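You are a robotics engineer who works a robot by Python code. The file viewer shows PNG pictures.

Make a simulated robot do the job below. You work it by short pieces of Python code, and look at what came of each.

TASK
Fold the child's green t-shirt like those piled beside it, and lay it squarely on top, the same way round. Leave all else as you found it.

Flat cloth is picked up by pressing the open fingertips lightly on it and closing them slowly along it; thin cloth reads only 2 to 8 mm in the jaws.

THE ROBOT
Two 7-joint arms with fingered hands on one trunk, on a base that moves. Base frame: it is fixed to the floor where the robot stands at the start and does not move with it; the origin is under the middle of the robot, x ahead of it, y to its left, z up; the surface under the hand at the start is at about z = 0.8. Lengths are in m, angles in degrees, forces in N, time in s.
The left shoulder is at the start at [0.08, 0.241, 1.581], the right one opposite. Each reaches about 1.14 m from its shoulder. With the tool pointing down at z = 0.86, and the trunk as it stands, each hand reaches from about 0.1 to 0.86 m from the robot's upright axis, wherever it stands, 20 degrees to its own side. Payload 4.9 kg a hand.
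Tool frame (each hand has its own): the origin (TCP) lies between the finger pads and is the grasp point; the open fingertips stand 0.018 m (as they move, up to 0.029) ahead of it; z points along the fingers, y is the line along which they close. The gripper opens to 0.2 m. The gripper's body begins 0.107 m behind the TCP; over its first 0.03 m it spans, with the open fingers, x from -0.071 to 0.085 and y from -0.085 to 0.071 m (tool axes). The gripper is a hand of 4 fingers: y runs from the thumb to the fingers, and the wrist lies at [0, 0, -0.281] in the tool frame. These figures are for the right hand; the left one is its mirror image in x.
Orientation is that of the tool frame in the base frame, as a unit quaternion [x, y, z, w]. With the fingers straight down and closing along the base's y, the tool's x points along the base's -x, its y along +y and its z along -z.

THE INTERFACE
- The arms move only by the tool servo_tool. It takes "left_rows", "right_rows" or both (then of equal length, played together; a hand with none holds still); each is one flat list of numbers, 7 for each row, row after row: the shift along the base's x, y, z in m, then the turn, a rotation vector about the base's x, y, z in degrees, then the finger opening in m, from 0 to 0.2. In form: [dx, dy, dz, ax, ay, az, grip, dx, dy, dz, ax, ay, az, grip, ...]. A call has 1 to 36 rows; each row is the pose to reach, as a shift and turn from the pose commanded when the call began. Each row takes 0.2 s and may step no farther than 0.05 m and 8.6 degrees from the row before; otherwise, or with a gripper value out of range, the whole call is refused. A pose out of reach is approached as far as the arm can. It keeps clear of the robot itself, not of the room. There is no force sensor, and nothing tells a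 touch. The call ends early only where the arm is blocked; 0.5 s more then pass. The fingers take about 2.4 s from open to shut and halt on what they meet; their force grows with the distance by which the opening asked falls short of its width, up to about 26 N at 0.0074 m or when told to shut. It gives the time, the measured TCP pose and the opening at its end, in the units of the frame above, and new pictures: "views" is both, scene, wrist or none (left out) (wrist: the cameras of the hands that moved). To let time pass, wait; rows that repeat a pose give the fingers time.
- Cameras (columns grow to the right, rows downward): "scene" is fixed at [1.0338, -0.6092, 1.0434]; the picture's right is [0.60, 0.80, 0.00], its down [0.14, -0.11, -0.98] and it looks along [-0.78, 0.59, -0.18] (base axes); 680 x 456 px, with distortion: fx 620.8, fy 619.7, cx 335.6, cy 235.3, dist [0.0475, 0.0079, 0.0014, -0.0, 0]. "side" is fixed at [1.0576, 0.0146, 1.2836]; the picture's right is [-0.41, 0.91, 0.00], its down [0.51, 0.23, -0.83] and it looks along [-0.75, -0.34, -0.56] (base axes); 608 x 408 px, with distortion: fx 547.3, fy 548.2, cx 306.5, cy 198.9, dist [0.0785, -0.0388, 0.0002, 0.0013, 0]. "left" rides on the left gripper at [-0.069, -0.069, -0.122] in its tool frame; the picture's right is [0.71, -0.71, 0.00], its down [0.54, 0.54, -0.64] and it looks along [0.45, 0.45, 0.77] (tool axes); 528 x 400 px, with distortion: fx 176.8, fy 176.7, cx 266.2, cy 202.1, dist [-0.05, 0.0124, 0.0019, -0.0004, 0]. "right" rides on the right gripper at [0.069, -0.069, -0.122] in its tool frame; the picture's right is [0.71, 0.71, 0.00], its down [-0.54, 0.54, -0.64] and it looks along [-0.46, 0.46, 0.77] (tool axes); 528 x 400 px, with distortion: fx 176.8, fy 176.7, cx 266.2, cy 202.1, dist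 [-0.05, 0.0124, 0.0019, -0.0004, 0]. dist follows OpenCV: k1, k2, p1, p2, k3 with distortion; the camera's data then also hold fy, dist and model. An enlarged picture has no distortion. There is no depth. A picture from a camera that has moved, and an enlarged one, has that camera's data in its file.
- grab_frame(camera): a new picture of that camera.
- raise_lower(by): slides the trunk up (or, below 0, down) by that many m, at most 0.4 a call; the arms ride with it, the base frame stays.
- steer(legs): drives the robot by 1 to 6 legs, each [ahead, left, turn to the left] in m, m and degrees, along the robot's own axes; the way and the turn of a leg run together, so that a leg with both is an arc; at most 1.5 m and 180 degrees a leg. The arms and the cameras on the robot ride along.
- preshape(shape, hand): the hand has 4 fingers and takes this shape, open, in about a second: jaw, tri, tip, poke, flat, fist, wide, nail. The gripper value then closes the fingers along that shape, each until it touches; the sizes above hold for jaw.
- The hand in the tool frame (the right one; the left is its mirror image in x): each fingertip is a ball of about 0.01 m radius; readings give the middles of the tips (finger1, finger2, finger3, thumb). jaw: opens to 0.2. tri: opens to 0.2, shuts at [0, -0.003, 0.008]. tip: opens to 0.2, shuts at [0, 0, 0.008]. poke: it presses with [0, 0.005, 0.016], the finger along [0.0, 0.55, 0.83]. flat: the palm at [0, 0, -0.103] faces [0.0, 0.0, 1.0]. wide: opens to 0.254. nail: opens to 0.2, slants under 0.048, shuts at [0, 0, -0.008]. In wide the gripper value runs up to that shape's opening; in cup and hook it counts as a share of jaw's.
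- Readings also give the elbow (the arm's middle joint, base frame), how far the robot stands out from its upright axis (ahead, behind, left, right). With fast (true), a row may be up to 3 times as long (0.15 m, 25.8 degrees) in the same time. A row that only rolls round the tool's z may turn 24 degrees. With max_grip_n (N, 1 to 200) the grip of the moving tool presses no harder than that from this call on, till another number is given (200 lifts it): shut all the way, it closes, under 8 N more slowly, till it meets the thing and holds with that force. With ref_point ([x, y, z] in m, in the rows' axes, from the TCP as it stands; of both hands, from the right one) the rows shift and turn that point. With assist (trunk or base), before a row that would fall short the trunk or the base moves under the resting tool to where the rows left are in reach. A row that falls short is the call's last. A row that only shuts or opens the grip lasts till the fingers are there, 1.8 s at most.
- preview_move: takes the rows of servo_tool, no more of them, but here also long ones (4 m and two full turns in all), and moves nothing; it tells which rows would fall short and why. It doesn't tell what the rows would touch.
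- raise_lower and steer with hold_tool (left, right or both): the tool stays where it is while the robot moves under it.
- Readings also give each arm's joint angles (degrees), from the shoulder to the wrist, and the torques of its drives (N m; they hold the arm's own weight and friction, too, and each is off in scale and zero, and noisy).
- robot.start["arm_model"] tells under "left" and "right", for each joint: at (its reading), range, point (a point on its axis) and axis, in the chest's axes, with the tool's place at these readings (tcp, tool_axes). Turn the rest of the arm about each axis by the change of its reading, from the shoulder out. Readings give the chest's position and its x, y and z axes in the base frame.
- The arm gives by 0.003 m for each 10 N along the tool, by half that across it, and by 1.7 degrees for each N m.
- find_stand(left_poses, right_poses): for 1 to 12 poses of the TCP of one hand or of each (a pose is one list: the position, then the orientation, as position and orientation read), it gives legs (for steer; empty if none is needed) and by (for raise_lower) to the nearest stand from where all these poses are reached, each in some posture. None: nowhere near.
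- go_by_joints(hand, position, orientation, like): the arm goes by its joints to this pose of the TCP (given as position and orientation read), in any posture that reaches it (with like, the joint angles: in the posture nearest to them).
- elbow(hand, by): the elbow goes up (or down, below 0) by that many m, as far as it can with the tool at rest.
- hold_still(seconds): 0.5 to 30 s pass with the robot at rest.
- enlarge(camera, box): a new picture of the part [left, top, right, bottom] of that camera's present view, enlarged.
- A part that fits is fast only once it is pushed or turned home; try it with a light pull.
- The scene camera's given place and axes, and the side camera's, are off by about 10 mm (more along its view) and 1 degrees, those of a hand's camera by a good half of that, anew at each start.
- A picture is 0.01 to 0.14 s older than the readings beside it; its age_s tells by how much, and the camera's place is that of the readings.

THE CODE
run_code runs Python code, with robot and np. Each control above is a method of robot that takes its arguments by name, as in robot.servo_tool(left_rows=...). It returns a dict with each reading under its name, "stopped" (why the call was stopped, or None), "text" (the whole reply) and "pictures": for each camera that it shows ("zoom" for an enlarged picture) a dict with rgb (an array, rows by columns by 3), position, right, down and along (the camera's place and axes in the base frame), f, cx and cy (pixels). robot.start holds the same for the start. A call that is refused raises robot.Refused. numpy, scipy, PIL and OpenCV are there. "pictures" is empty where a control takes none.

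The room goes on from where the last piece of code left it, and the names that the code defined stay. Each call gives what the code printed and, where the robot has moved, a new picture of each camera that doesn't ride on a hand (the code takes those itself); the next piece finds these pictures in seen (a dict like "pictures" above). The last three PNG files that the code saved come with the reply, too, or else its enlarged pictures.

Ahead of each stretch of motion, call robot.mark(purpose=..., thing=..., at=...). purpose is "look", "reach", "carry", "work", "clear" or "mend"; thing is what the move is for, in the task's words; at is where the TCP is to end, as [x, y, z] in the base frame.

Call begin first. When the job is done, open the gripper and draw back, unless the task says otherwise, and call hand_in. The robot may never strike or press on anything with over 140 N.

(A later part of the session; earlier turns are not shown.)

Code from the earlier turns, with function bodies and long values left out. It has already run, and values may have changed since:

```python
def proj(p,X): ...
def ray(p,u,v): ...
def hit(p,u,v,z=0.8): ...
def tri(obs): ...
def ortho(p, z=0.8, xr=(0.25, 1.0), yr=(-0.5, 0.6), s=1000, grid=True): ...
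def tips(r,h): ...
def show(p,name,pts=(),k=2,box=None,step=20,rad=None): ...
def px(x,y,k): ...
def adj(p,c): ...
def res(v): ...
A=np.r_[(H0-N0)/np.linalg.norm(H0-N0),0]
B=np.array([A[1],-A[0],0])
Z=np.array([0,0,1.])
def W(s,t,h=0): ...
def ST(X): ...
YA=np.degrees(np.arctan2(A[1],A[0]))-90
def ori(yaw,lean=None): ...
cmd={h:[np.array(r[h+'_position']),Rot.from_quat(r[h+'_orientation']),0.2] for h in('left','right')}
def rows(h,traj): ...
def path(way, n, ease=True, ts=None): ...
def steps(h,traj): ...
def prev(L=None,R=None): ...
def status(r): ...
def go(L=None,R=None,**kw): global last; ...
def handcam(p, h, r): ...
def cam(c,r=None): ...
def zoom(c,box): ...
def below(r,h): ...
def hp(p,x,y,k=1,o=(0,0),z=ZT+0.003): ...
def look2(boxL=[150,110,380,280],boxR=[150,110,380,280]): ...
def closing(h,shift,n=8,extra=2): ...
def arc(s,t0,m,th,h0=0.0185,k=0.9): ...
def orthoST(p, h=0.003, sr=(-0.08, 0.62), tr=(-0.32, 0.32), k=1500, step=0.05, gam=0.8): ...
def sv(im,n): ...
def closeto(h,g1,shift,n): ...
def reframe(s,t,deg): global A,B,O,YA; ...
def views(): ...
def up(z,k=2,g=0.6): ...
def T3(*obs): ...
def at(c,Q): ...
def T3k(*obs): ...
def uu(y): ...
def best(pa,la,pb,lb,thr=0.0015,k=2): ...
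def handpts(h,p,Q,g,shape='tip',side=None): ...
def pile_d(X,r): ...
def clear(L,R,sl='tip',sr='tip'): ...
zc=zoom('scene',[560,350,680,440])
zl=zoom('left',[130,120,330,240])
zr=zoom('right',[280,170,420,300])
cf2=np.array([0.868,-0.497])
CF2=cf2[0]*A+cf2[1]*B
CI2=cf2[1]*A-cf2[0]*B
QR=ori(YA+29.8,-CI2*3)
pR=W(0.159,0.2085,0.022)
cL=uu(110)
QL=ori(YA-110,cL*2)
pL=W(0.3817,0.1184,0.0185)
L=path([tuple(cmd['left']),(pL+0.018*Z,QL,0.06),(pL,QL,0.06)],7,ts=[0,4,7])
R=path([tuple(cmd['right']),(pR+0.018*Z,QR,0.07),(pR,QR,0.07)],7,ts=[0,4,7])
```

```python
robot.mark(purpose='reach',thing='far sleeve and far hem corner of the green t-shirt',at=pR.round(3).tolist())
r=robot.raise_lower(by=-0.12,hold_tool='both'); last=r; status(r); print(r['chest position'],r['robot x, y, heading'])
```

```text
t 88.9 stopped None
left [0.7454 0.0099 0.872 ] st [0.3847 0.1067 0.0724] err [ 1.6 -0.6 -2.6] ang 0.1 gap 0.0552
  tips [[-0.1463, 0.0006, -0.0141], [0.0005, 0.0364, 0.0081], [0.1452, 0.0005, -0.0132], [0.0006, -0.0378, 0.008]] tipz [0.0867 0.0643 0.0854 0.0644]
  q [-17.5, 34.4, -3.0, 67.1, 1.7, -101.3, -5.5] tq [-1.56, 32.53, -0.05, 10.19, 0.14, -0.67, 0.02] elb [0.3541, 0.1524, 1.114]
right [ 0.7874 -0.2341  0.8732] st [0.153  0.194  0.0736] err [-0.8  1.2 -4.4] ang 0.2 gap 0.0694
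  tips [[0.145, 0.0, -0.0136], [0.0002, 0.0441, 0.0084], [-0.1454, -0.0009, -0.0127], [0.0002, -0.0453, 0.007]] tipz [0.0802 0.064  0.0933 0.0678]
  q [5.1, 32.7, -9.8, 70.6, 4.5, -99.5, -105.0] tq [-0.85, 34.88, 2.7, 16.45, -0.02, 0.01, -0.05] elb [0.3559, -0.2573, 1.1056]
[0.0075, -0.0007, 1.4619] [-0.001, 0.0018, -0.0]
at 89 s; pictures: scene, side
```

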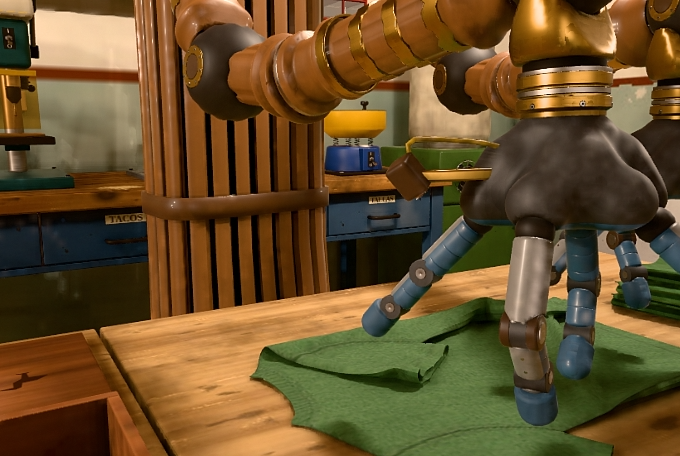

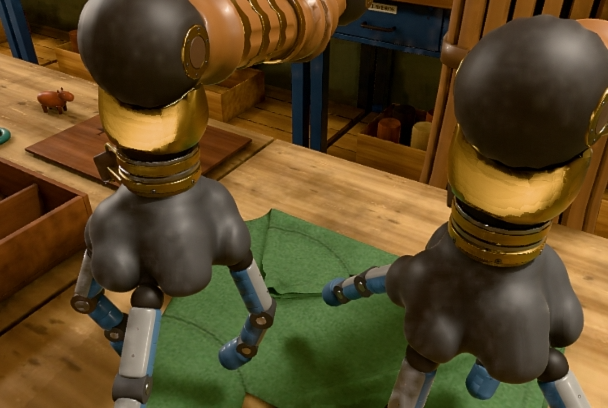

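```python
pR=W(0.159,0.2085,0.0235); pL=W(0.3817,0.1184,0.021)
L=path([tuple(cmd['left']),(pL+0.018*Z,QL,0.06),(pL,QL,0.06)],7,ts=[0,4,7])
R=path([tuple(cmd['right']),(pR+0.018*Z,QR,0.07),(pR,QR,0.07)],7,ts=[0,4,7])
r=go(L,R)
look2()
print([ST(t).round(4) for t in tips(r,'left')[[1,3]]],[ST(t).round(4) for t in tips(r,'right')[[1,3]]])
```

```text
t 90.6 stopped None
left [0.7597 0.0023 0.8205] st [0.38   0.1222 0.0209] err [ 3.4 -2.4 -0.1] ang 0.5 gap 0.0599
  tips [[-0.1463, 0.0006, -0.0141], [-0.0001, 0.0389, 0.008], [0.1452, 0.0005, -0.0132], [0.0005, -0.0386, 0.0074]] tipz [0.0348 0.0119 0.0343 0.0145]
  q [-17.5, 38.1, -4.2, 53.4, 2.2, -92.7, -9.9] tq [-0.89, 29.99, 0.16, 8.4, 0.1, -1.0, -0.02] elb [0.3751, 0.1448, 1.1362]
right [ 0.8014 -0.2302  0.8199] st [0.1595 0.207  0.0203] err [-1.4  0.8 -3.2] ang 0.3 gap 0.0697
  tips [[0.145, 0.0, -0.0136], [0.0002, 0.0441, 0.0084], [-0.1454, -0.0009, -0.0127], [-0.0002, -0.0438, 0.0076]] tipz [0.0409 0.0119 0.0259 0.0127]
  q [3.2, 39.7, -9.8, 51.1, 5.5, -92.7, -104.4] tq [-0.19, 35.6, 2.2, 14.83, -0.1, -0.32, -0.06] elb [0.3981, -0.2532, 1.1421]
[array([0.3668, 0.1586, 0.0119]), array([0.3936, 0.0859, 0.0145])] [array([0.1976, 0.1848, 0.0119]), array([0.1213, 0.2285, 0.0127])]
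at 91 s; pictures: scene, side, hands.png
```

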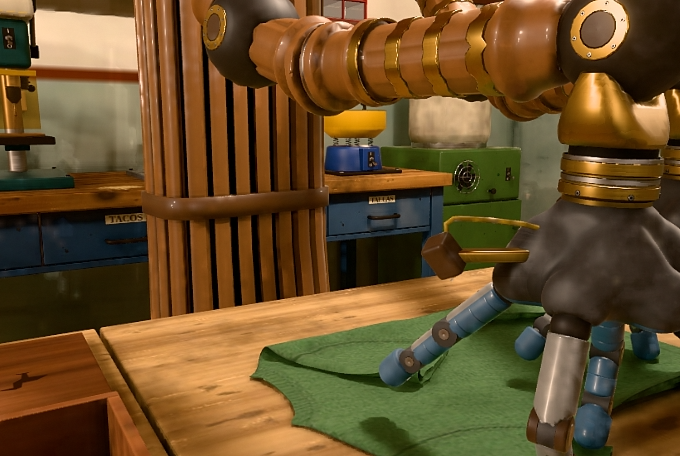

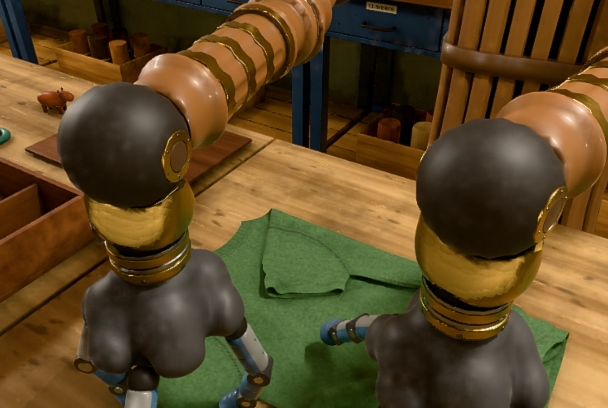

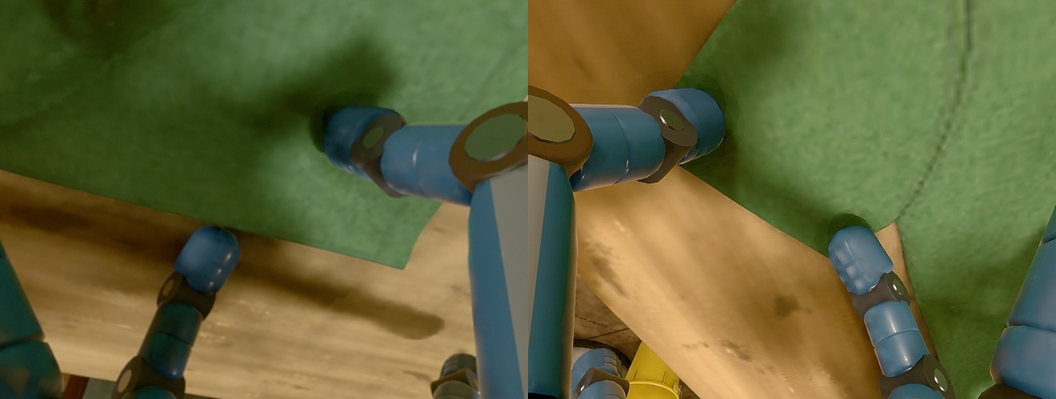

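```python
robot.mark(purpose='work',thing='pinch the far side of the green t-shirt',at=W(0.39,0.092,0.02).round(3).tolist())
L=closeto('left',0.024,-0.018*cL-0.0005*Z,8); R=closeto('right',0.024,0.006*CF2+0.006*CI2-0.0015*Z,8)
r=go(L,R)
a=zoom('left',[190,130,360,260]);b=zoom('right',[190,130,360,260])
sv(np.hstack([up(a,1),up(b,1)]),'a')
zc=zoom('scene',[520,320,680,456]); sv(up(zc),'b')
```

```text
t 92.8 stopped None
left [0.742  0.0118 0.8182] st [0.386  0.103  0.0186] err [ 1.2 -2.2 -1.9] ang 0.2 gap 0.0237
  tips [[-0.1372, 0.0003, -0.0061], [0.0003, 0.0084, 0.0003], [0.137, 0.0002, -0.0061], [-0.001, -0.0112, 0.0028]] tipz [0.0247 0.018  0.0247 0.0162]
  q [-17.1, 34.9, -4.3, 58.6, 2.0, -95.0, -10.1] tq [-0.97, 32.7, 0.07, 9.77, -0.03, -0.81, 0.07] elb [0.3558, 0.152, 1.1188]
right [ 0.7946 -0.2266  0.8194] st [0.1618 0.1997 0.0198] err [-0.5  0.7 -2.2] ang 0.5 gap 0.0672
  tips [[0.1431, 0.0001, -0.0092], [0.0, 0.0232, 0.0079], [-0.1466, -0.0006, -0.0132], [0.0006, -0.0631, 0.0075]] tipz [0.0354 0.0118 0.0264 0.0125]
  q [3.2, 38.2, -9.9, 53.6, 5.3, -93.5, -103.9] tq [0.14, 32.41, 1.92, 14.1, -0.17, -0.28, -0.03] elb [0.3906, -0.2536, 1.1356]
at 94 s; pictures: scene, side, a.png, b.png
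```

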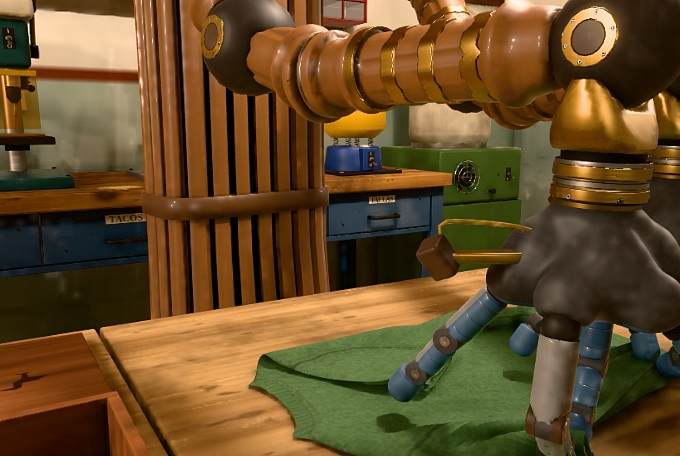

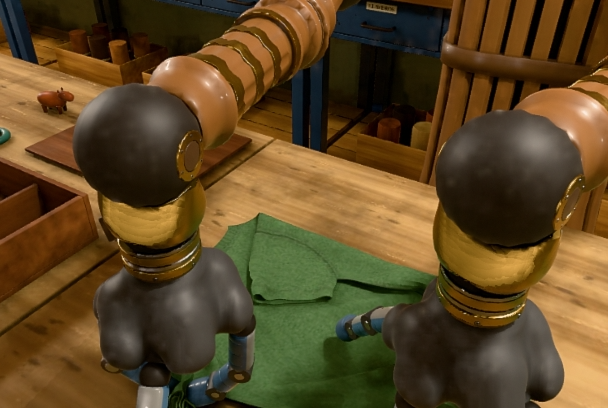

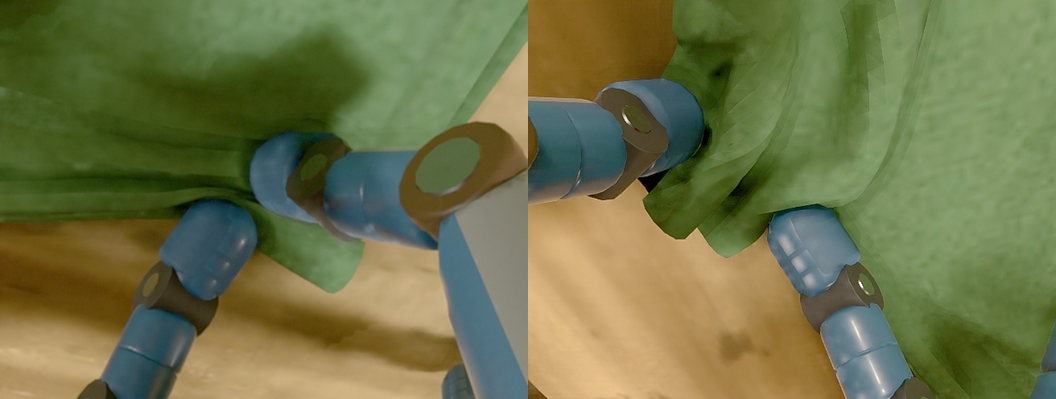

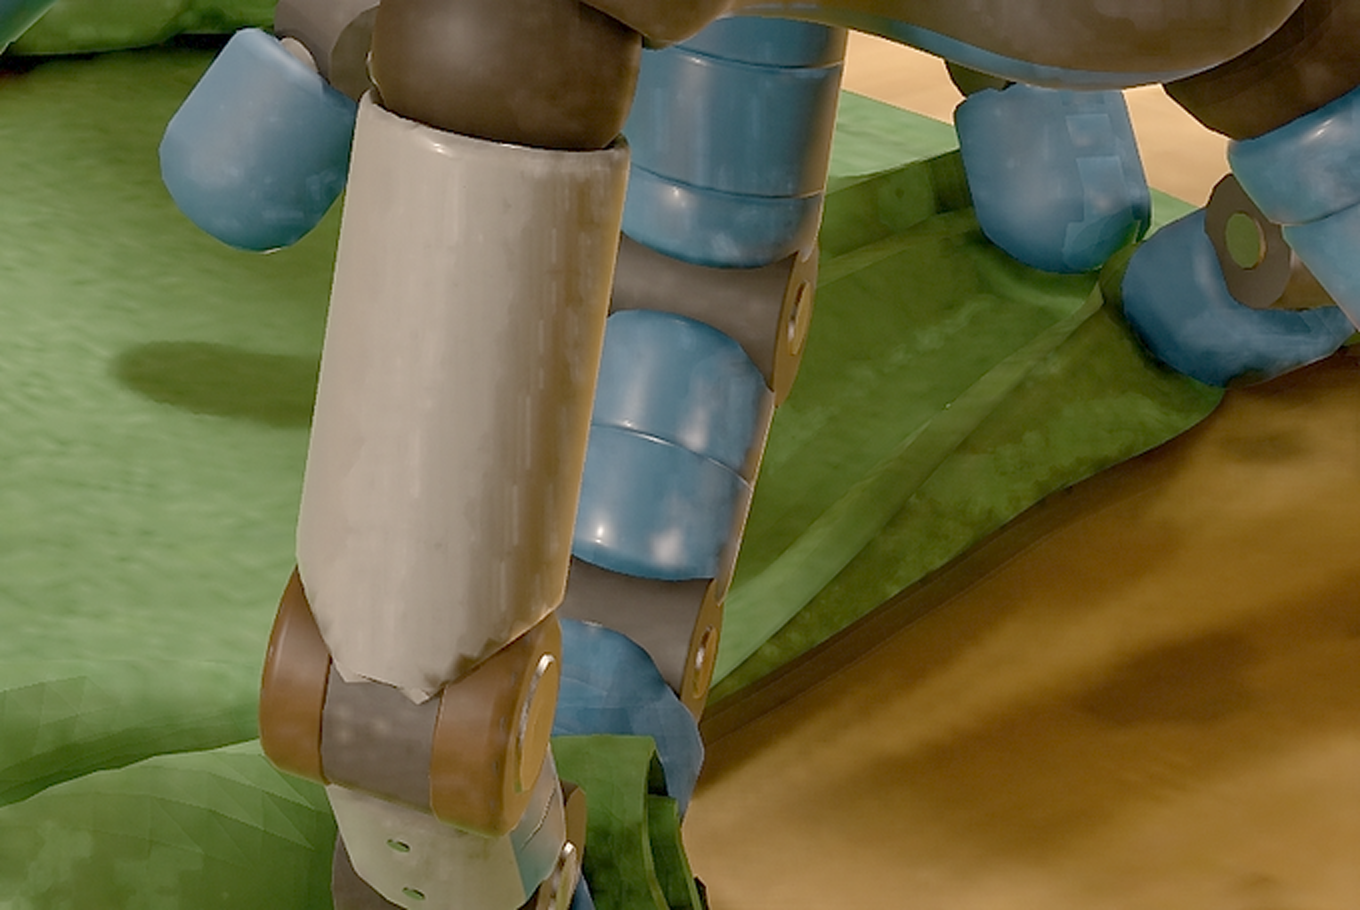

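```python
r=robot.hold_still(seconds=0.5); last=r; status(r)
a=zoom('left',[190,130,360,260]);b=zoom('right',[190,130,360,260])
sv(np.hstack([up(a,1),up(b,1)]),'a'); views()
sv(orthoST(cam('side'),sr=(-0.05,0.55),tr=(-0.18,0.25)),'b')
```

```text
t 94.9 stopped None
left [0.7419 0.0124 0.82  ] st [0.3865 0.1028 0.0204] err [ 1.1 -1.6 -0.1] ang 0.3 gap 0.0194
  tips [[-0.1426, 0.0001, -0.0112], [-0.0003, 0.0152, 0.0058], [0.141, 0.0002, -0.0088], [-0.0004, -0.0178, 0.0074]] tipz [0.0314 0.0141 0.0294 0.0136]
  q [-17.0, 34.9, -4.3, 58.8, 2.0, -95.2, -10.0] tq [-1.46, 30.85, -0.09, 8.88, 0.11, -0.59, 0.04] elb [0.3558, 0.152, 1.1188]
right [ 0.7939 -0.2257  0.8182] st [0.1625 0.1988 0.0186] err [-1.2  1.6 -3.4] ang 0.3 gap 0.0207
  tips [[0.125, -0.0004, 0.0028], [0.0001, 0.0064, 0.0028], [-0.1226, 0.0009, 0.0013], [0.0003, -0.0191, 0.0055]] tipz [0.0219 0.0158 0.0113 0.0131]
  q [3.2, 38.2, -9.9, 53.3, 5.4, -93.4, -104.0] tq [-0.04, 36.69, 2.74, 15.54, -0.31, -0.14, -0.06] elb [0.3897, -0.2497, 1.1343]
at 95 s; pictures: scene, side, a.png, hands.png, b.png
```

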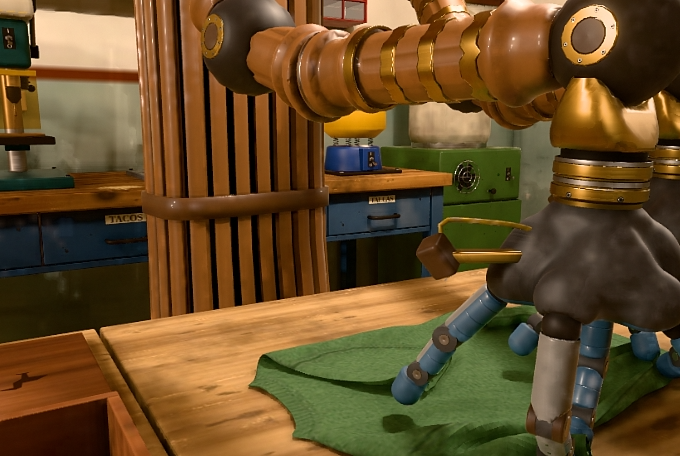

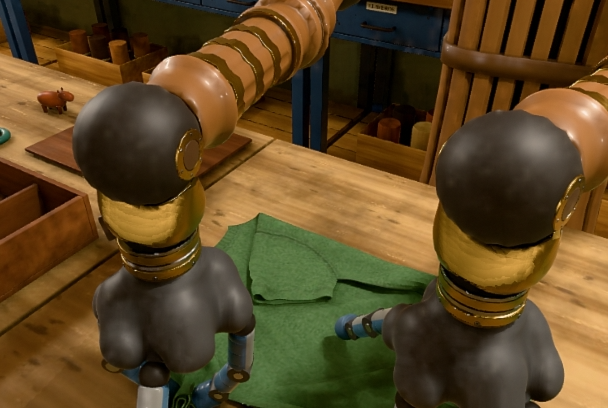

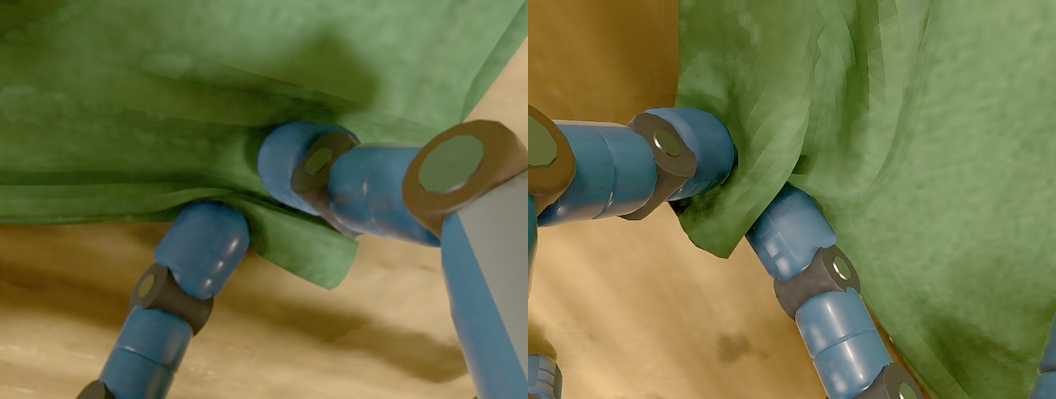

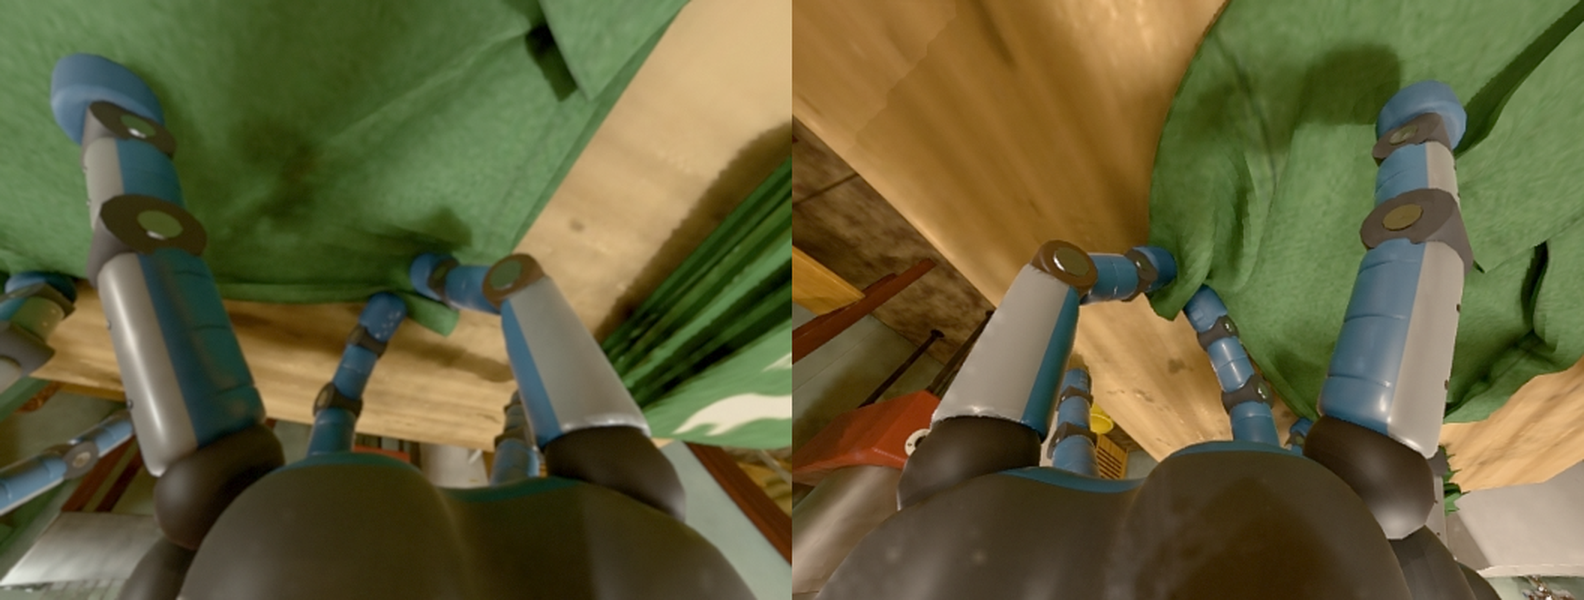

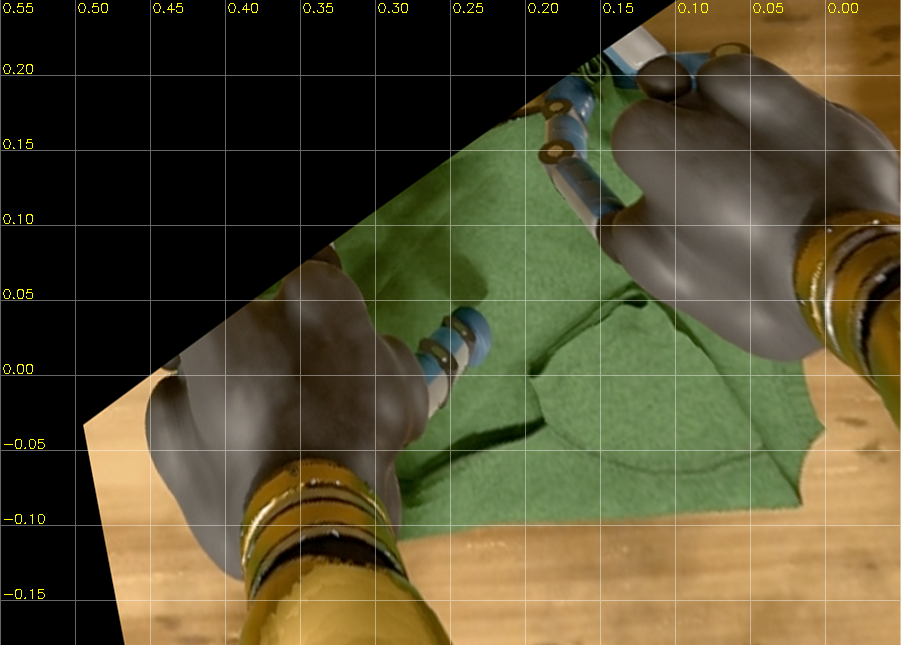

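```python
zl=zoom('left',[220,150,330,235]); zc=zoom('scene',[600,320,680,400])
sv(up(zl),'a'); sv(up(zc),'b'); print([ST(t).round(4) for t in tips(last,'left')[[1,3]]])
```

```text
[array([0.3812, 0.1168, 0.0141]), array([0.3923, 0.0857, 0.0136])]
at 95 s; pictures: a.png, b.png
```

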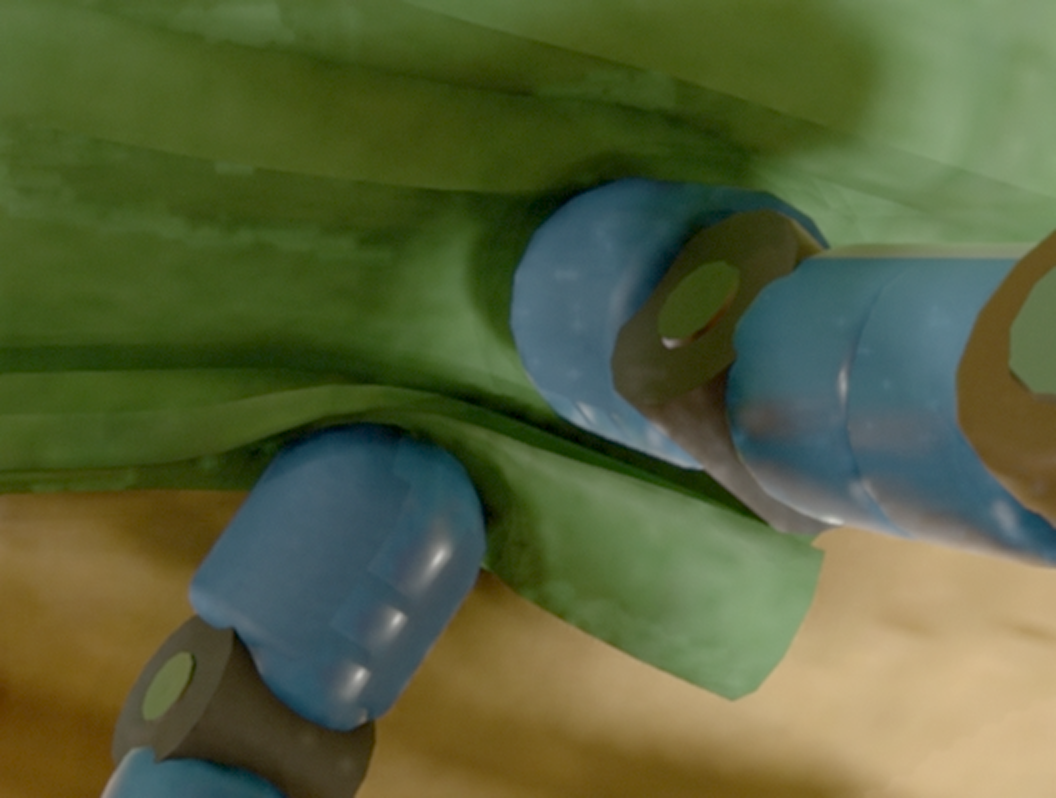

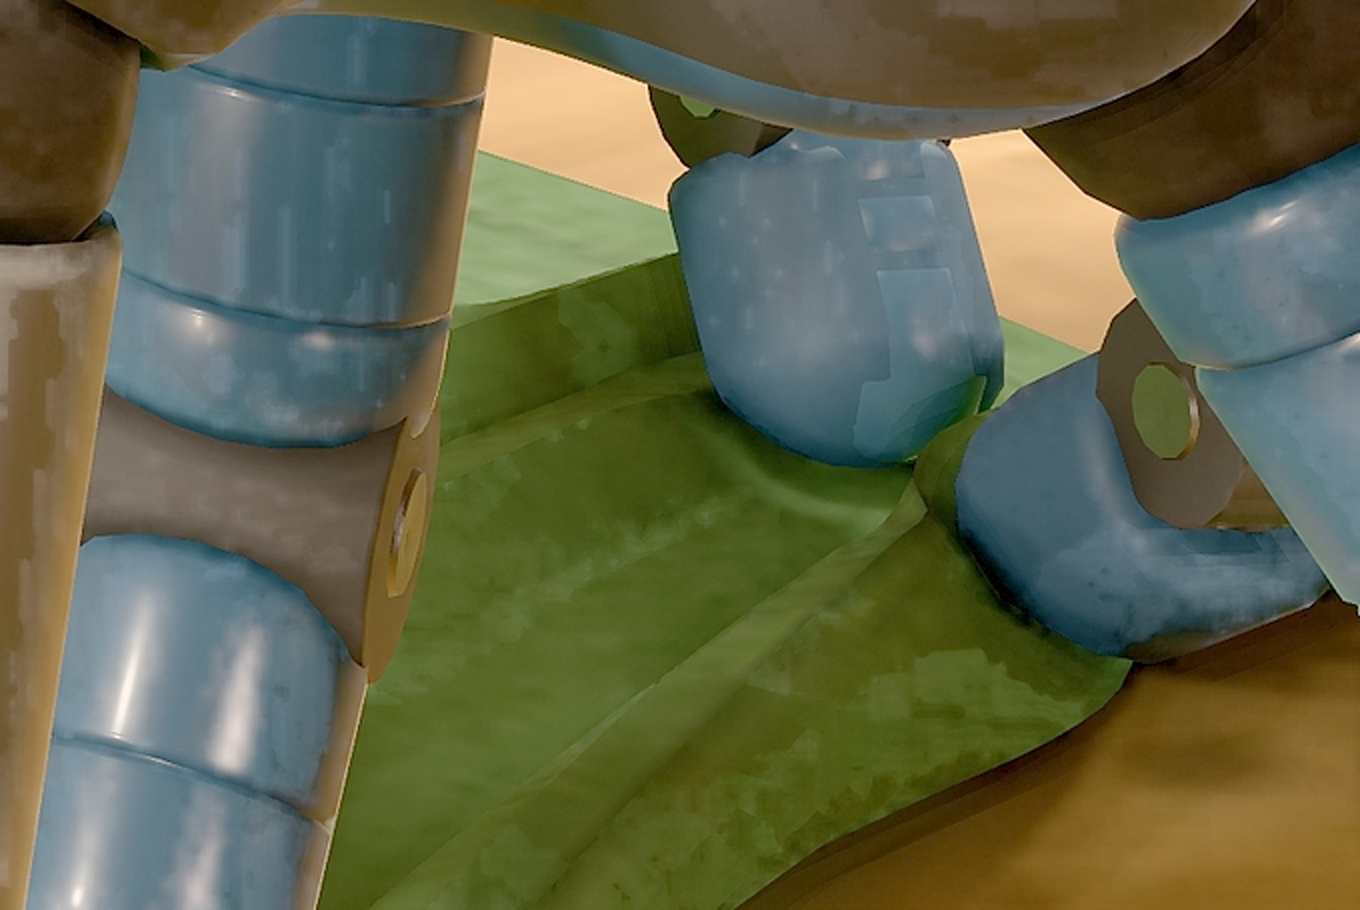

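```python
robot.mark(purpose='mend',thing='gather a deeper bite at the far hem of the green t-shirt',at=W(0.387,0.097,0.02).round(3).tolist())
Po=W(0.378,0.122,0.0125)
def by_outer(g,lam,dz=0):
    Q=ori(YA-110,cL*lam); return (at(Po+dz*Z-(0.01+g/2)*Q.apply([0,1,0]),Q),Q,g)
L=[by_outer(0.024,9,0.001),by_outer(0.030,15,0.002),by_outer(0.040,15,0.002),by_outer(0.050,13,0.002),by_outer(0.050,6,0.001),by_outer(0.050,0,-0.001),by_outer(0.050,0,-0.001)]
p,Q,g=L[-1]
L+=[(p+0.003*cL*i/6,Q,0.050-0.026*i/6) for i in range(1,7)]
print(steps('left',L)); o=clear(L,None)
r=go(L)
zl=zoom('left',[220,150,330,235]); zc=zoom('scene',[600,320,680,400])
sv(up(zl),'a'); sv(up(zc),'b'); print([ST(t).round(4) for t in tips(last,'left')[[1,3]]])
```

```text
(np.float64(0.0057), np.float64(7.0))
hands [88, 85, 90, 97, 104, 110, 110, 110, 109, 109, 108, 108, 107]
pile [35, 34, 30, 26, 23, 21, 21, 22, 22, 23, 23, 23, 24]
lowL [-1, 0, 0, 0, -1, -3, -3, -3, -3, -3, -3, -3, -3]
lowR [0, 0, 0, 0, 0, 0, 0, 0, 0, 0, 0, 0, 0]
t 99.7 stopped None
left [0.7328 0.016  0.8177] st [0.3884 0.0932 0.0181] err [ 1.1 -0.8 -1.4] ang 0.1 gap 0.0224
  tips [[-0.1285, 0.0004, -0.0011], [0.0001, 0.0081, 0.0002], [0.1308, 0.0, -0.0006], [0.0003, -0.0133, 0.0032]] tipz [0.0191 0.0179 0.0188 0.0149]
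  q [-16.6, 31.7, -4.3, 63.9, 2.2, -95.3, -10.3] tq [-1.05, 30.99, 0.18, 10.34, 0.04, -0.75, 0.06] elb [0.3393, 0.1617, 1.1046]
right [ 0.7932 -0.2266  0.8191] st [0.1615 0.1983 0.0195] err [-1.9  0.7 -2.5] ang 0.3 gap 0.0177
  tips [[0.1437, 0.0, -0.0099], [0.0012, 0.0108, 0.0073], [-0.1404, -0.0001, -0.0092], [0.0004, -0.021, 0.007]] tipz [0.0364 0.0122 0.0218 0.0126]
  q [3.2, 38.2, -9.9, 53.5, 5.3, -93.6, -103.9] tq [0.1, 32.92, 2.61, 14.71, -0.04, 0.01, -0.11] elb [0.3894, -0.2518, 1.1357]
[array([0.3857, 0.1008, 0.0179]), array([0.3932, 0.0808, 0.0149])]
at 100 s; pictures: scene, side, a.png, b.png
```

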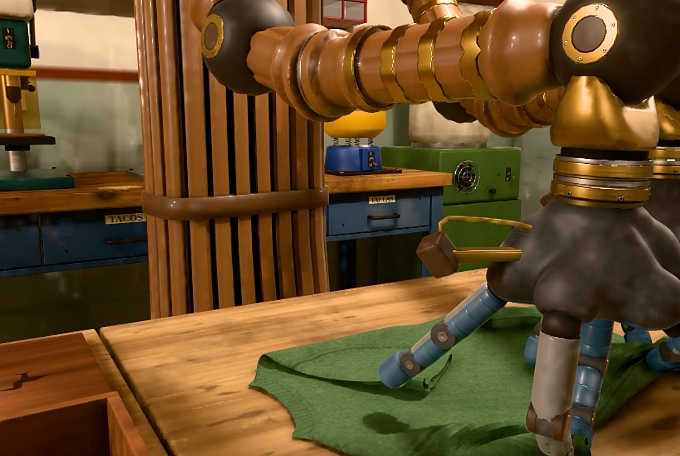

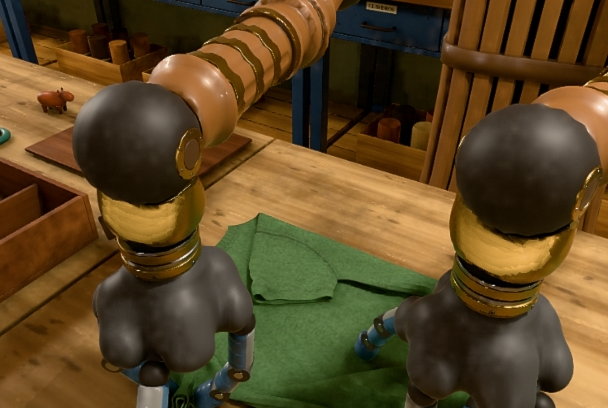

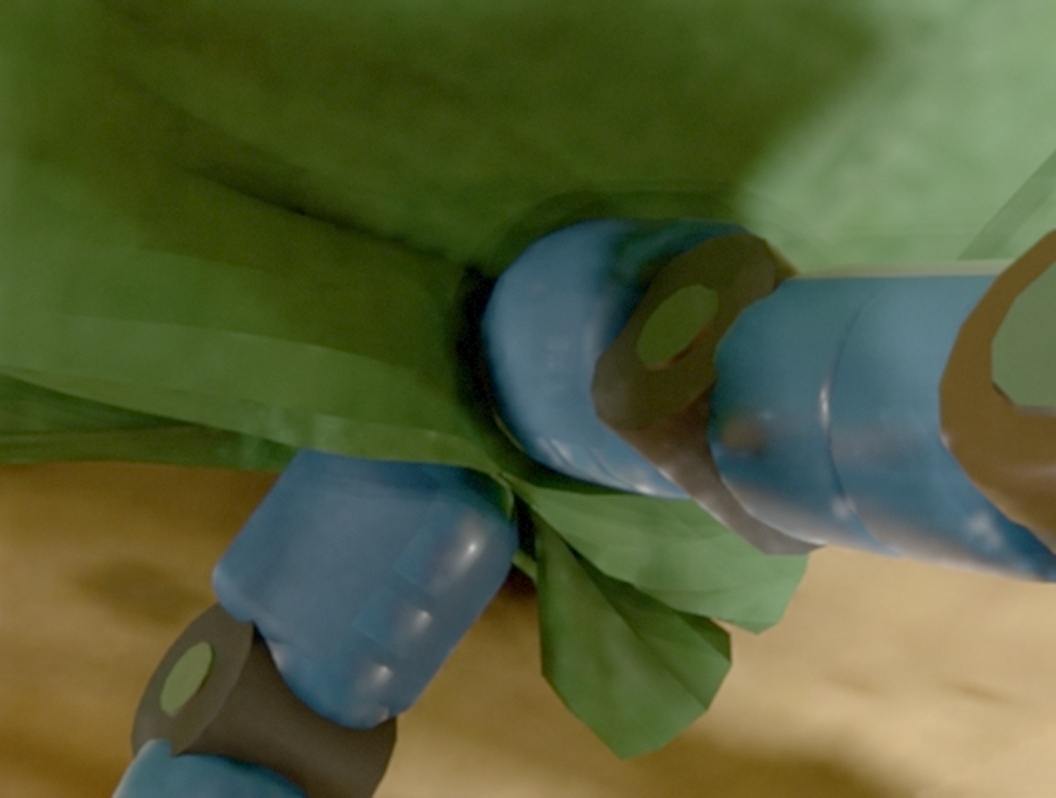

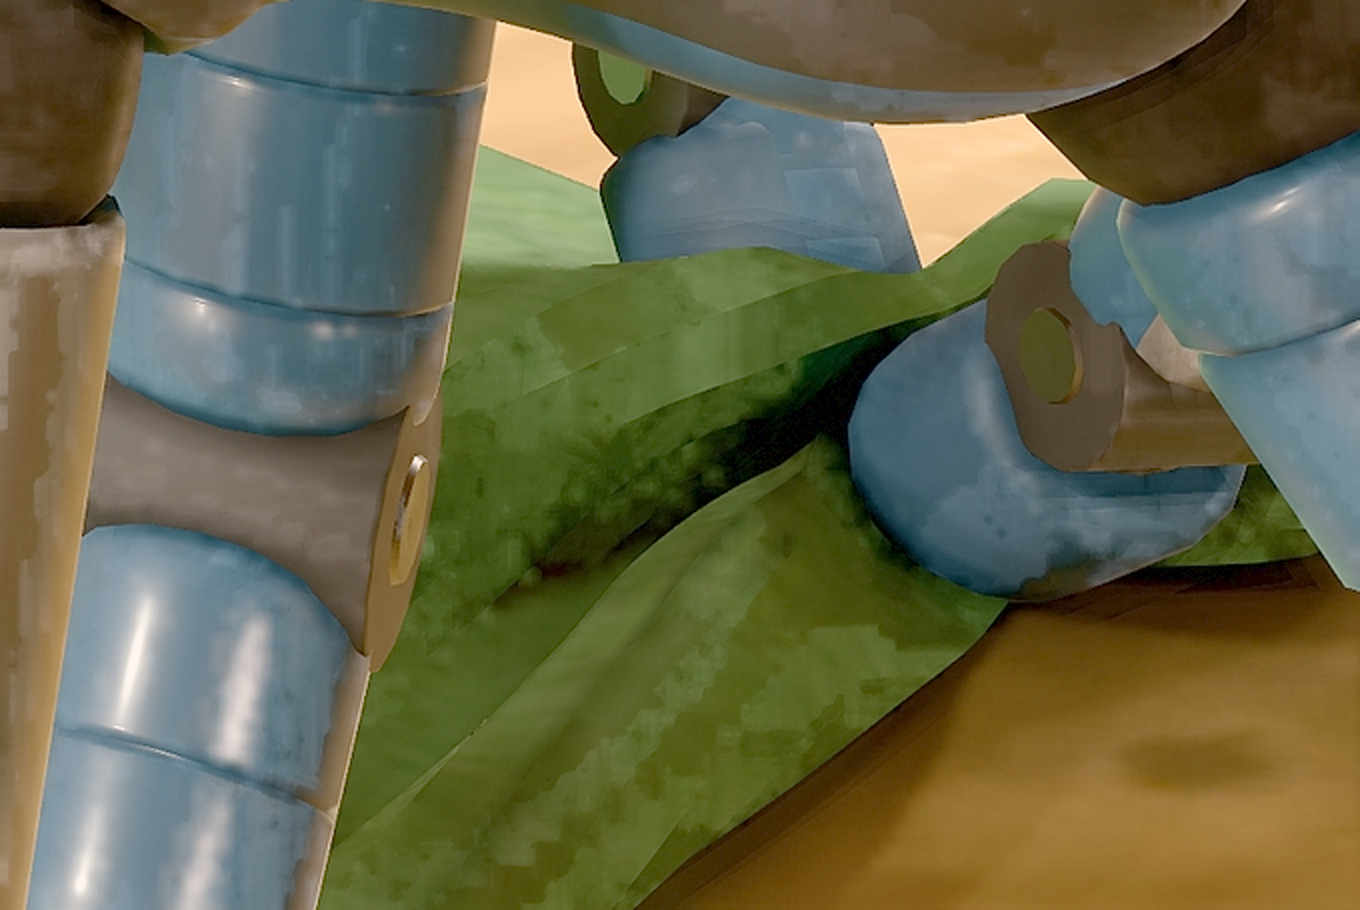

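```python
robot.mark(purpose='work',thing='pinch the far side of the green t-shirt',at=cmd['left'][0].round(3).tolist())
L=closeto('left',0.0,0*A,4); R=closeto('right',0.0,0*A,4)
L+=[L[-1]]*2;R+=[R[-1]]*2
r=go(L,R)
sv(orthoST(cam('scene'),sr=(-0.05,0.4),tr=(-0.15,0.25),k=2000),'a');sv(orthoST(cam('side'),h=0.006,sr=(-0.05,0.4),tr=(-0.15,0.25),k=2000),'b')
a=zoom('left',[190,130,360,260]);b=zoom('right',[190,130,360,260])
sv(np.hstack([up(a,1),up(b,1)]),'c')
```

```text
t 102.2 stopped None
left [0.733  0.016  0.8177] st [0.3884 0.0934 0.0181] err [ 1.3 -0.8 -1.4] ang 0.1 gap 0.0172
  tips [[-0.1165, -0.0001, 0.0059], [-0.0003, 0.0087, 0.003], [0.1157, -0.0002, 0.0064], [0.0004, -0.0111, 0.0043]] tipz [0.0124 0.0151 0.0115 0.0138]
  q [-16.6, 31.8, -4.2, 63.7, 2.3, -95.2, -10.3] tq [-0.95, 30.26, 0.23, 10.37, -0.01, -0.7, 0.03] elb [0.3412, 0.1626, 1.1038]
right [ 0.7941 -0.2259  0.8206] st [0.1624 0.199  0.021 ] err [-1.   1.4 -1. ] ang 0.4 gap 0.0
  tips [[0.1288, -0.0002, -0.0002], [0.0, 0.0092, 0.0088], [-0.135, -0.0002, -0.0048], [-0.0001, -0.0111, 0.0091]] tipz [0.0272 0.0122 0.0195 0.0119]
  q [3.2, 38.3, -9.9, 53.5, 5.3, -93.7, -104.0] tq [-0.53, 30.62, 2.45, 13.23, 0.17, -0.01, -0.05] elb [0.3894, -0.2518, 1.1357]
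at 107 s; pictures: scene, side, a.png, b.png, c.png
```

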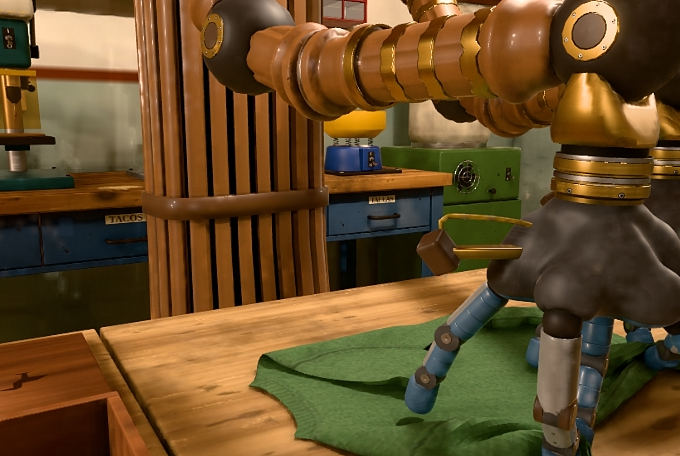

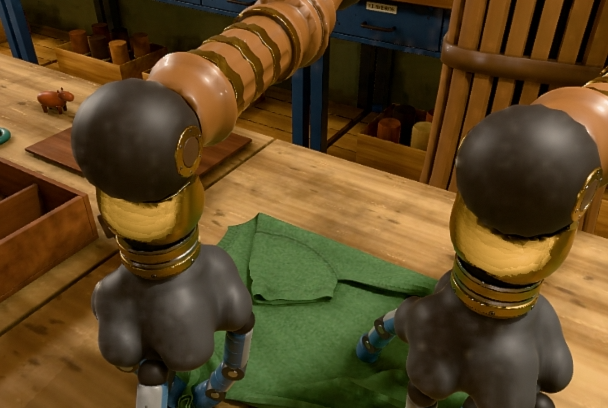

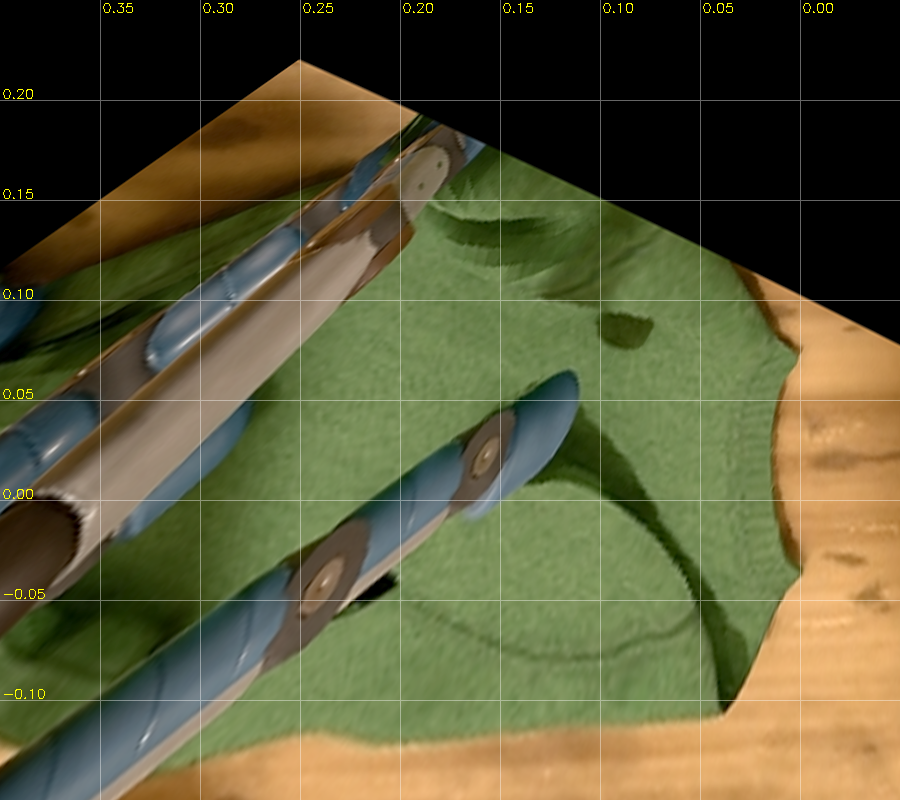

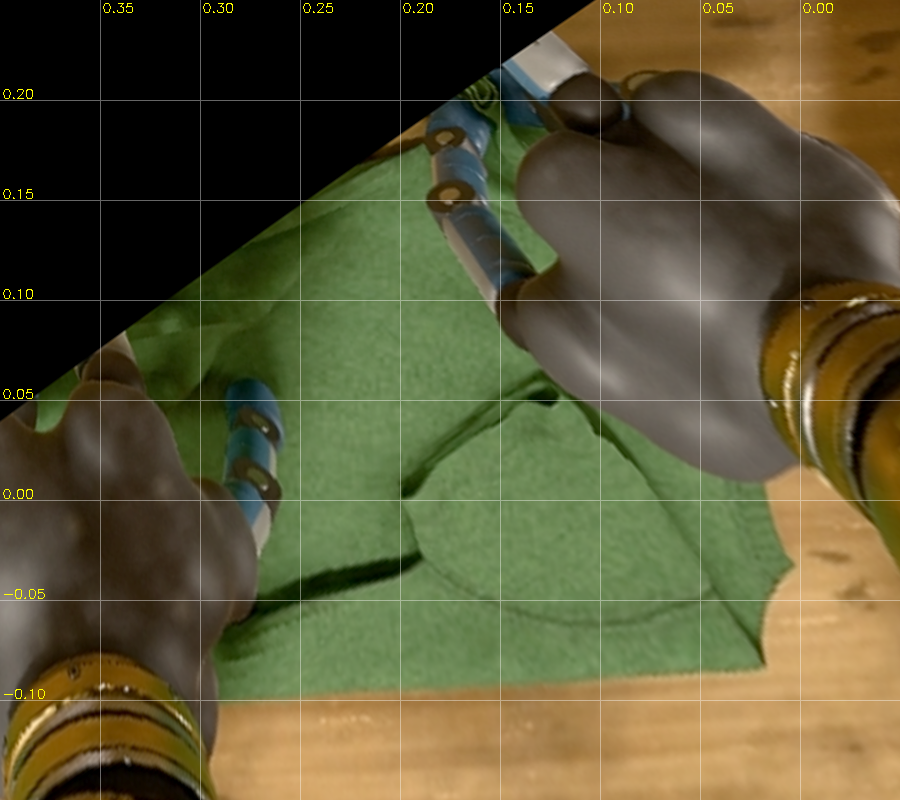

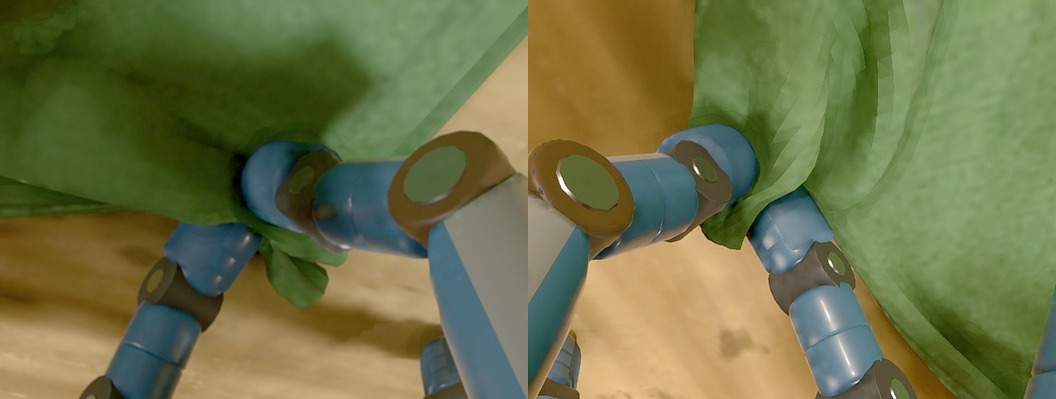

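```python
robot.mark(purpose='work',thing='fold the far side of the green t-shirt in',at=W(0.143,0.01,0.058).round(3).tolist())
R=path([tuple(cmd['right']),(W(0.158,0.190,0.060),ori(YA+24,B*1),0),(W(0.152,0.155,0.082),ori(YA+14),0),(W(0.148,0.10,0.084),ori(YA+5,-B*3),0),(W(0.145,0.05,0.068),ori(YA-3,-B*5),0),(W(0.143,0.014,0.058),ori(YA-8,-B*5),0)],17,ts=[0,2.5,5,8.5,12,15])
L=path([tuple(cmd['left']),(W(0.388,0.092,0.032),ori(YA-110,cL*0),0),(W(0.389,0.082,0.044),ori(YA-110,-cL*6),0),(W(0.390,0.062,0.049),ori(YA-111,-cL*14),0),(W(0.391,0.042,0.047),ori(YA-112,-cL*21),0),(W(0.392,0.028,0.043),ori(YA-112,-cL*25),0)],17,ts=[0,2.5,5,8.5,12,15])
print(steps('left',L),steps('right',R)); o=clear(L,R); prev(L,R)
```

```text
(np.float64(0.007), np.float64(2.5)) (np.float64(0.0183), np.float64(4.1))
hands [116, 116, 115, 114, 114, 112, 109, 105, 102, 99, 96, 92, 89, 86, 85, 84, 83]
pile [48, 48, 48, 48, 47, 46, 44, 43, 41, 39, 38, 36, 35, 33, 32, 31, 30]
lowL [0, 3, 7, 11, 16, 21, 23, 24, 25, 25, 24, 23, 22, 21, 20, 18, 18]
lowR [8, 19, 31, 42, 52, 60, 61, 62, 60, 58, 51, 44, 39, 36, 33, 31, 30]
every row is in reach
left fingertips at the last pose, as now bent (base frame): [[0.61, -0.068, 0.833], [0.679, 0.026, 0.841], [0.736, 0.127, 0.836], [0.664, 0.035, 0.832]]
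right fingertips at the last pose, as now bent (base frame): [[0.499, -0.172, 0.838], [0.612, -0.201, 0.845], [0.718, -0.247, 0.858], [0.605, -0.22, 0.845]]
at 108 s; pictures: scene, side
```

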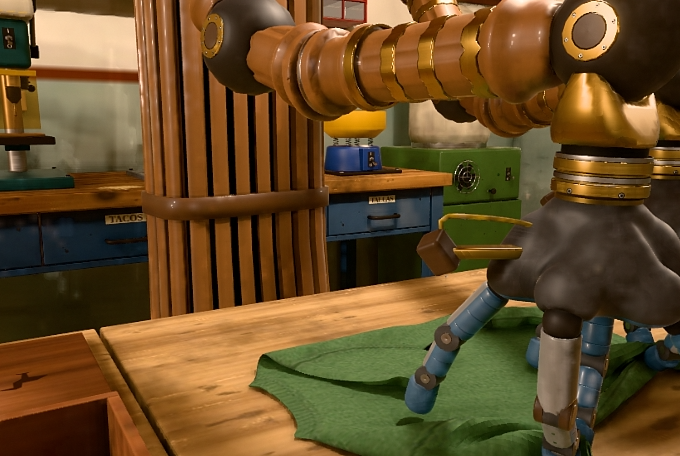

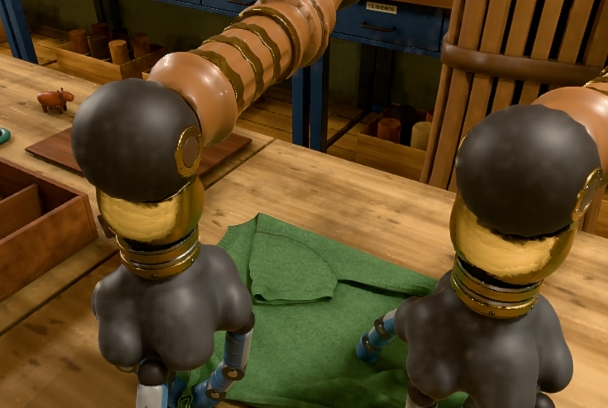

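```python
Lf,Rf=L,R
r=go(Lf[:7],Rf[:7])
views()
```

```text
t 113.6 stopped None
left [0.7196 0.0197 0.842 ] st [0.3895 0.0795 0.0424] err [ 1.9 -0.2 -3.5] ang 0.4 gap 0.0172
  tips [[-0.1165, -0.0001, 0.0059], [-0.0003, 0.0087, 0.003], [0.1157, -0.0002, 0.0064], [0.0004, -0.0111, 0.0043]] tipz [0.0367 0.0406 0.0359 0.0367]
  q [-15.8, 24.6, -3.8, 78.3, 3.2, -95.1, -11.2] tq [-1.55, 28.01, 0.22, 11.08, 0.13, -0.54, 0.08] elb [0.2955, 0.1795, 1.0741]
right [ 0.7361 -0.2281  0.8794] st [0.1493 0.1425 0.0798] err [ 0.3 -1.2 -3.1] ang 0.2 gap 0.0
  tips [[0.1158, 0.0006, 0.006], [0.0016, 0.0089, 0.0086], [-0.1162, 0.0004, 0.006], [-0.0001, -0.0111, 0.0091]] tipz [0.0719 0.0712 0.0757 0.0707]
  q [3.4, 26.9, -6.8, 80.6, 3.0, -106.0, -87.4] tq [0.24, 31.91, 2.14, 16.25, -0.05, -0.2, -0.07] elb [0.3169, -0.2504, 1.0814]
at 115 s; pictures: scene, side, hands.png
```

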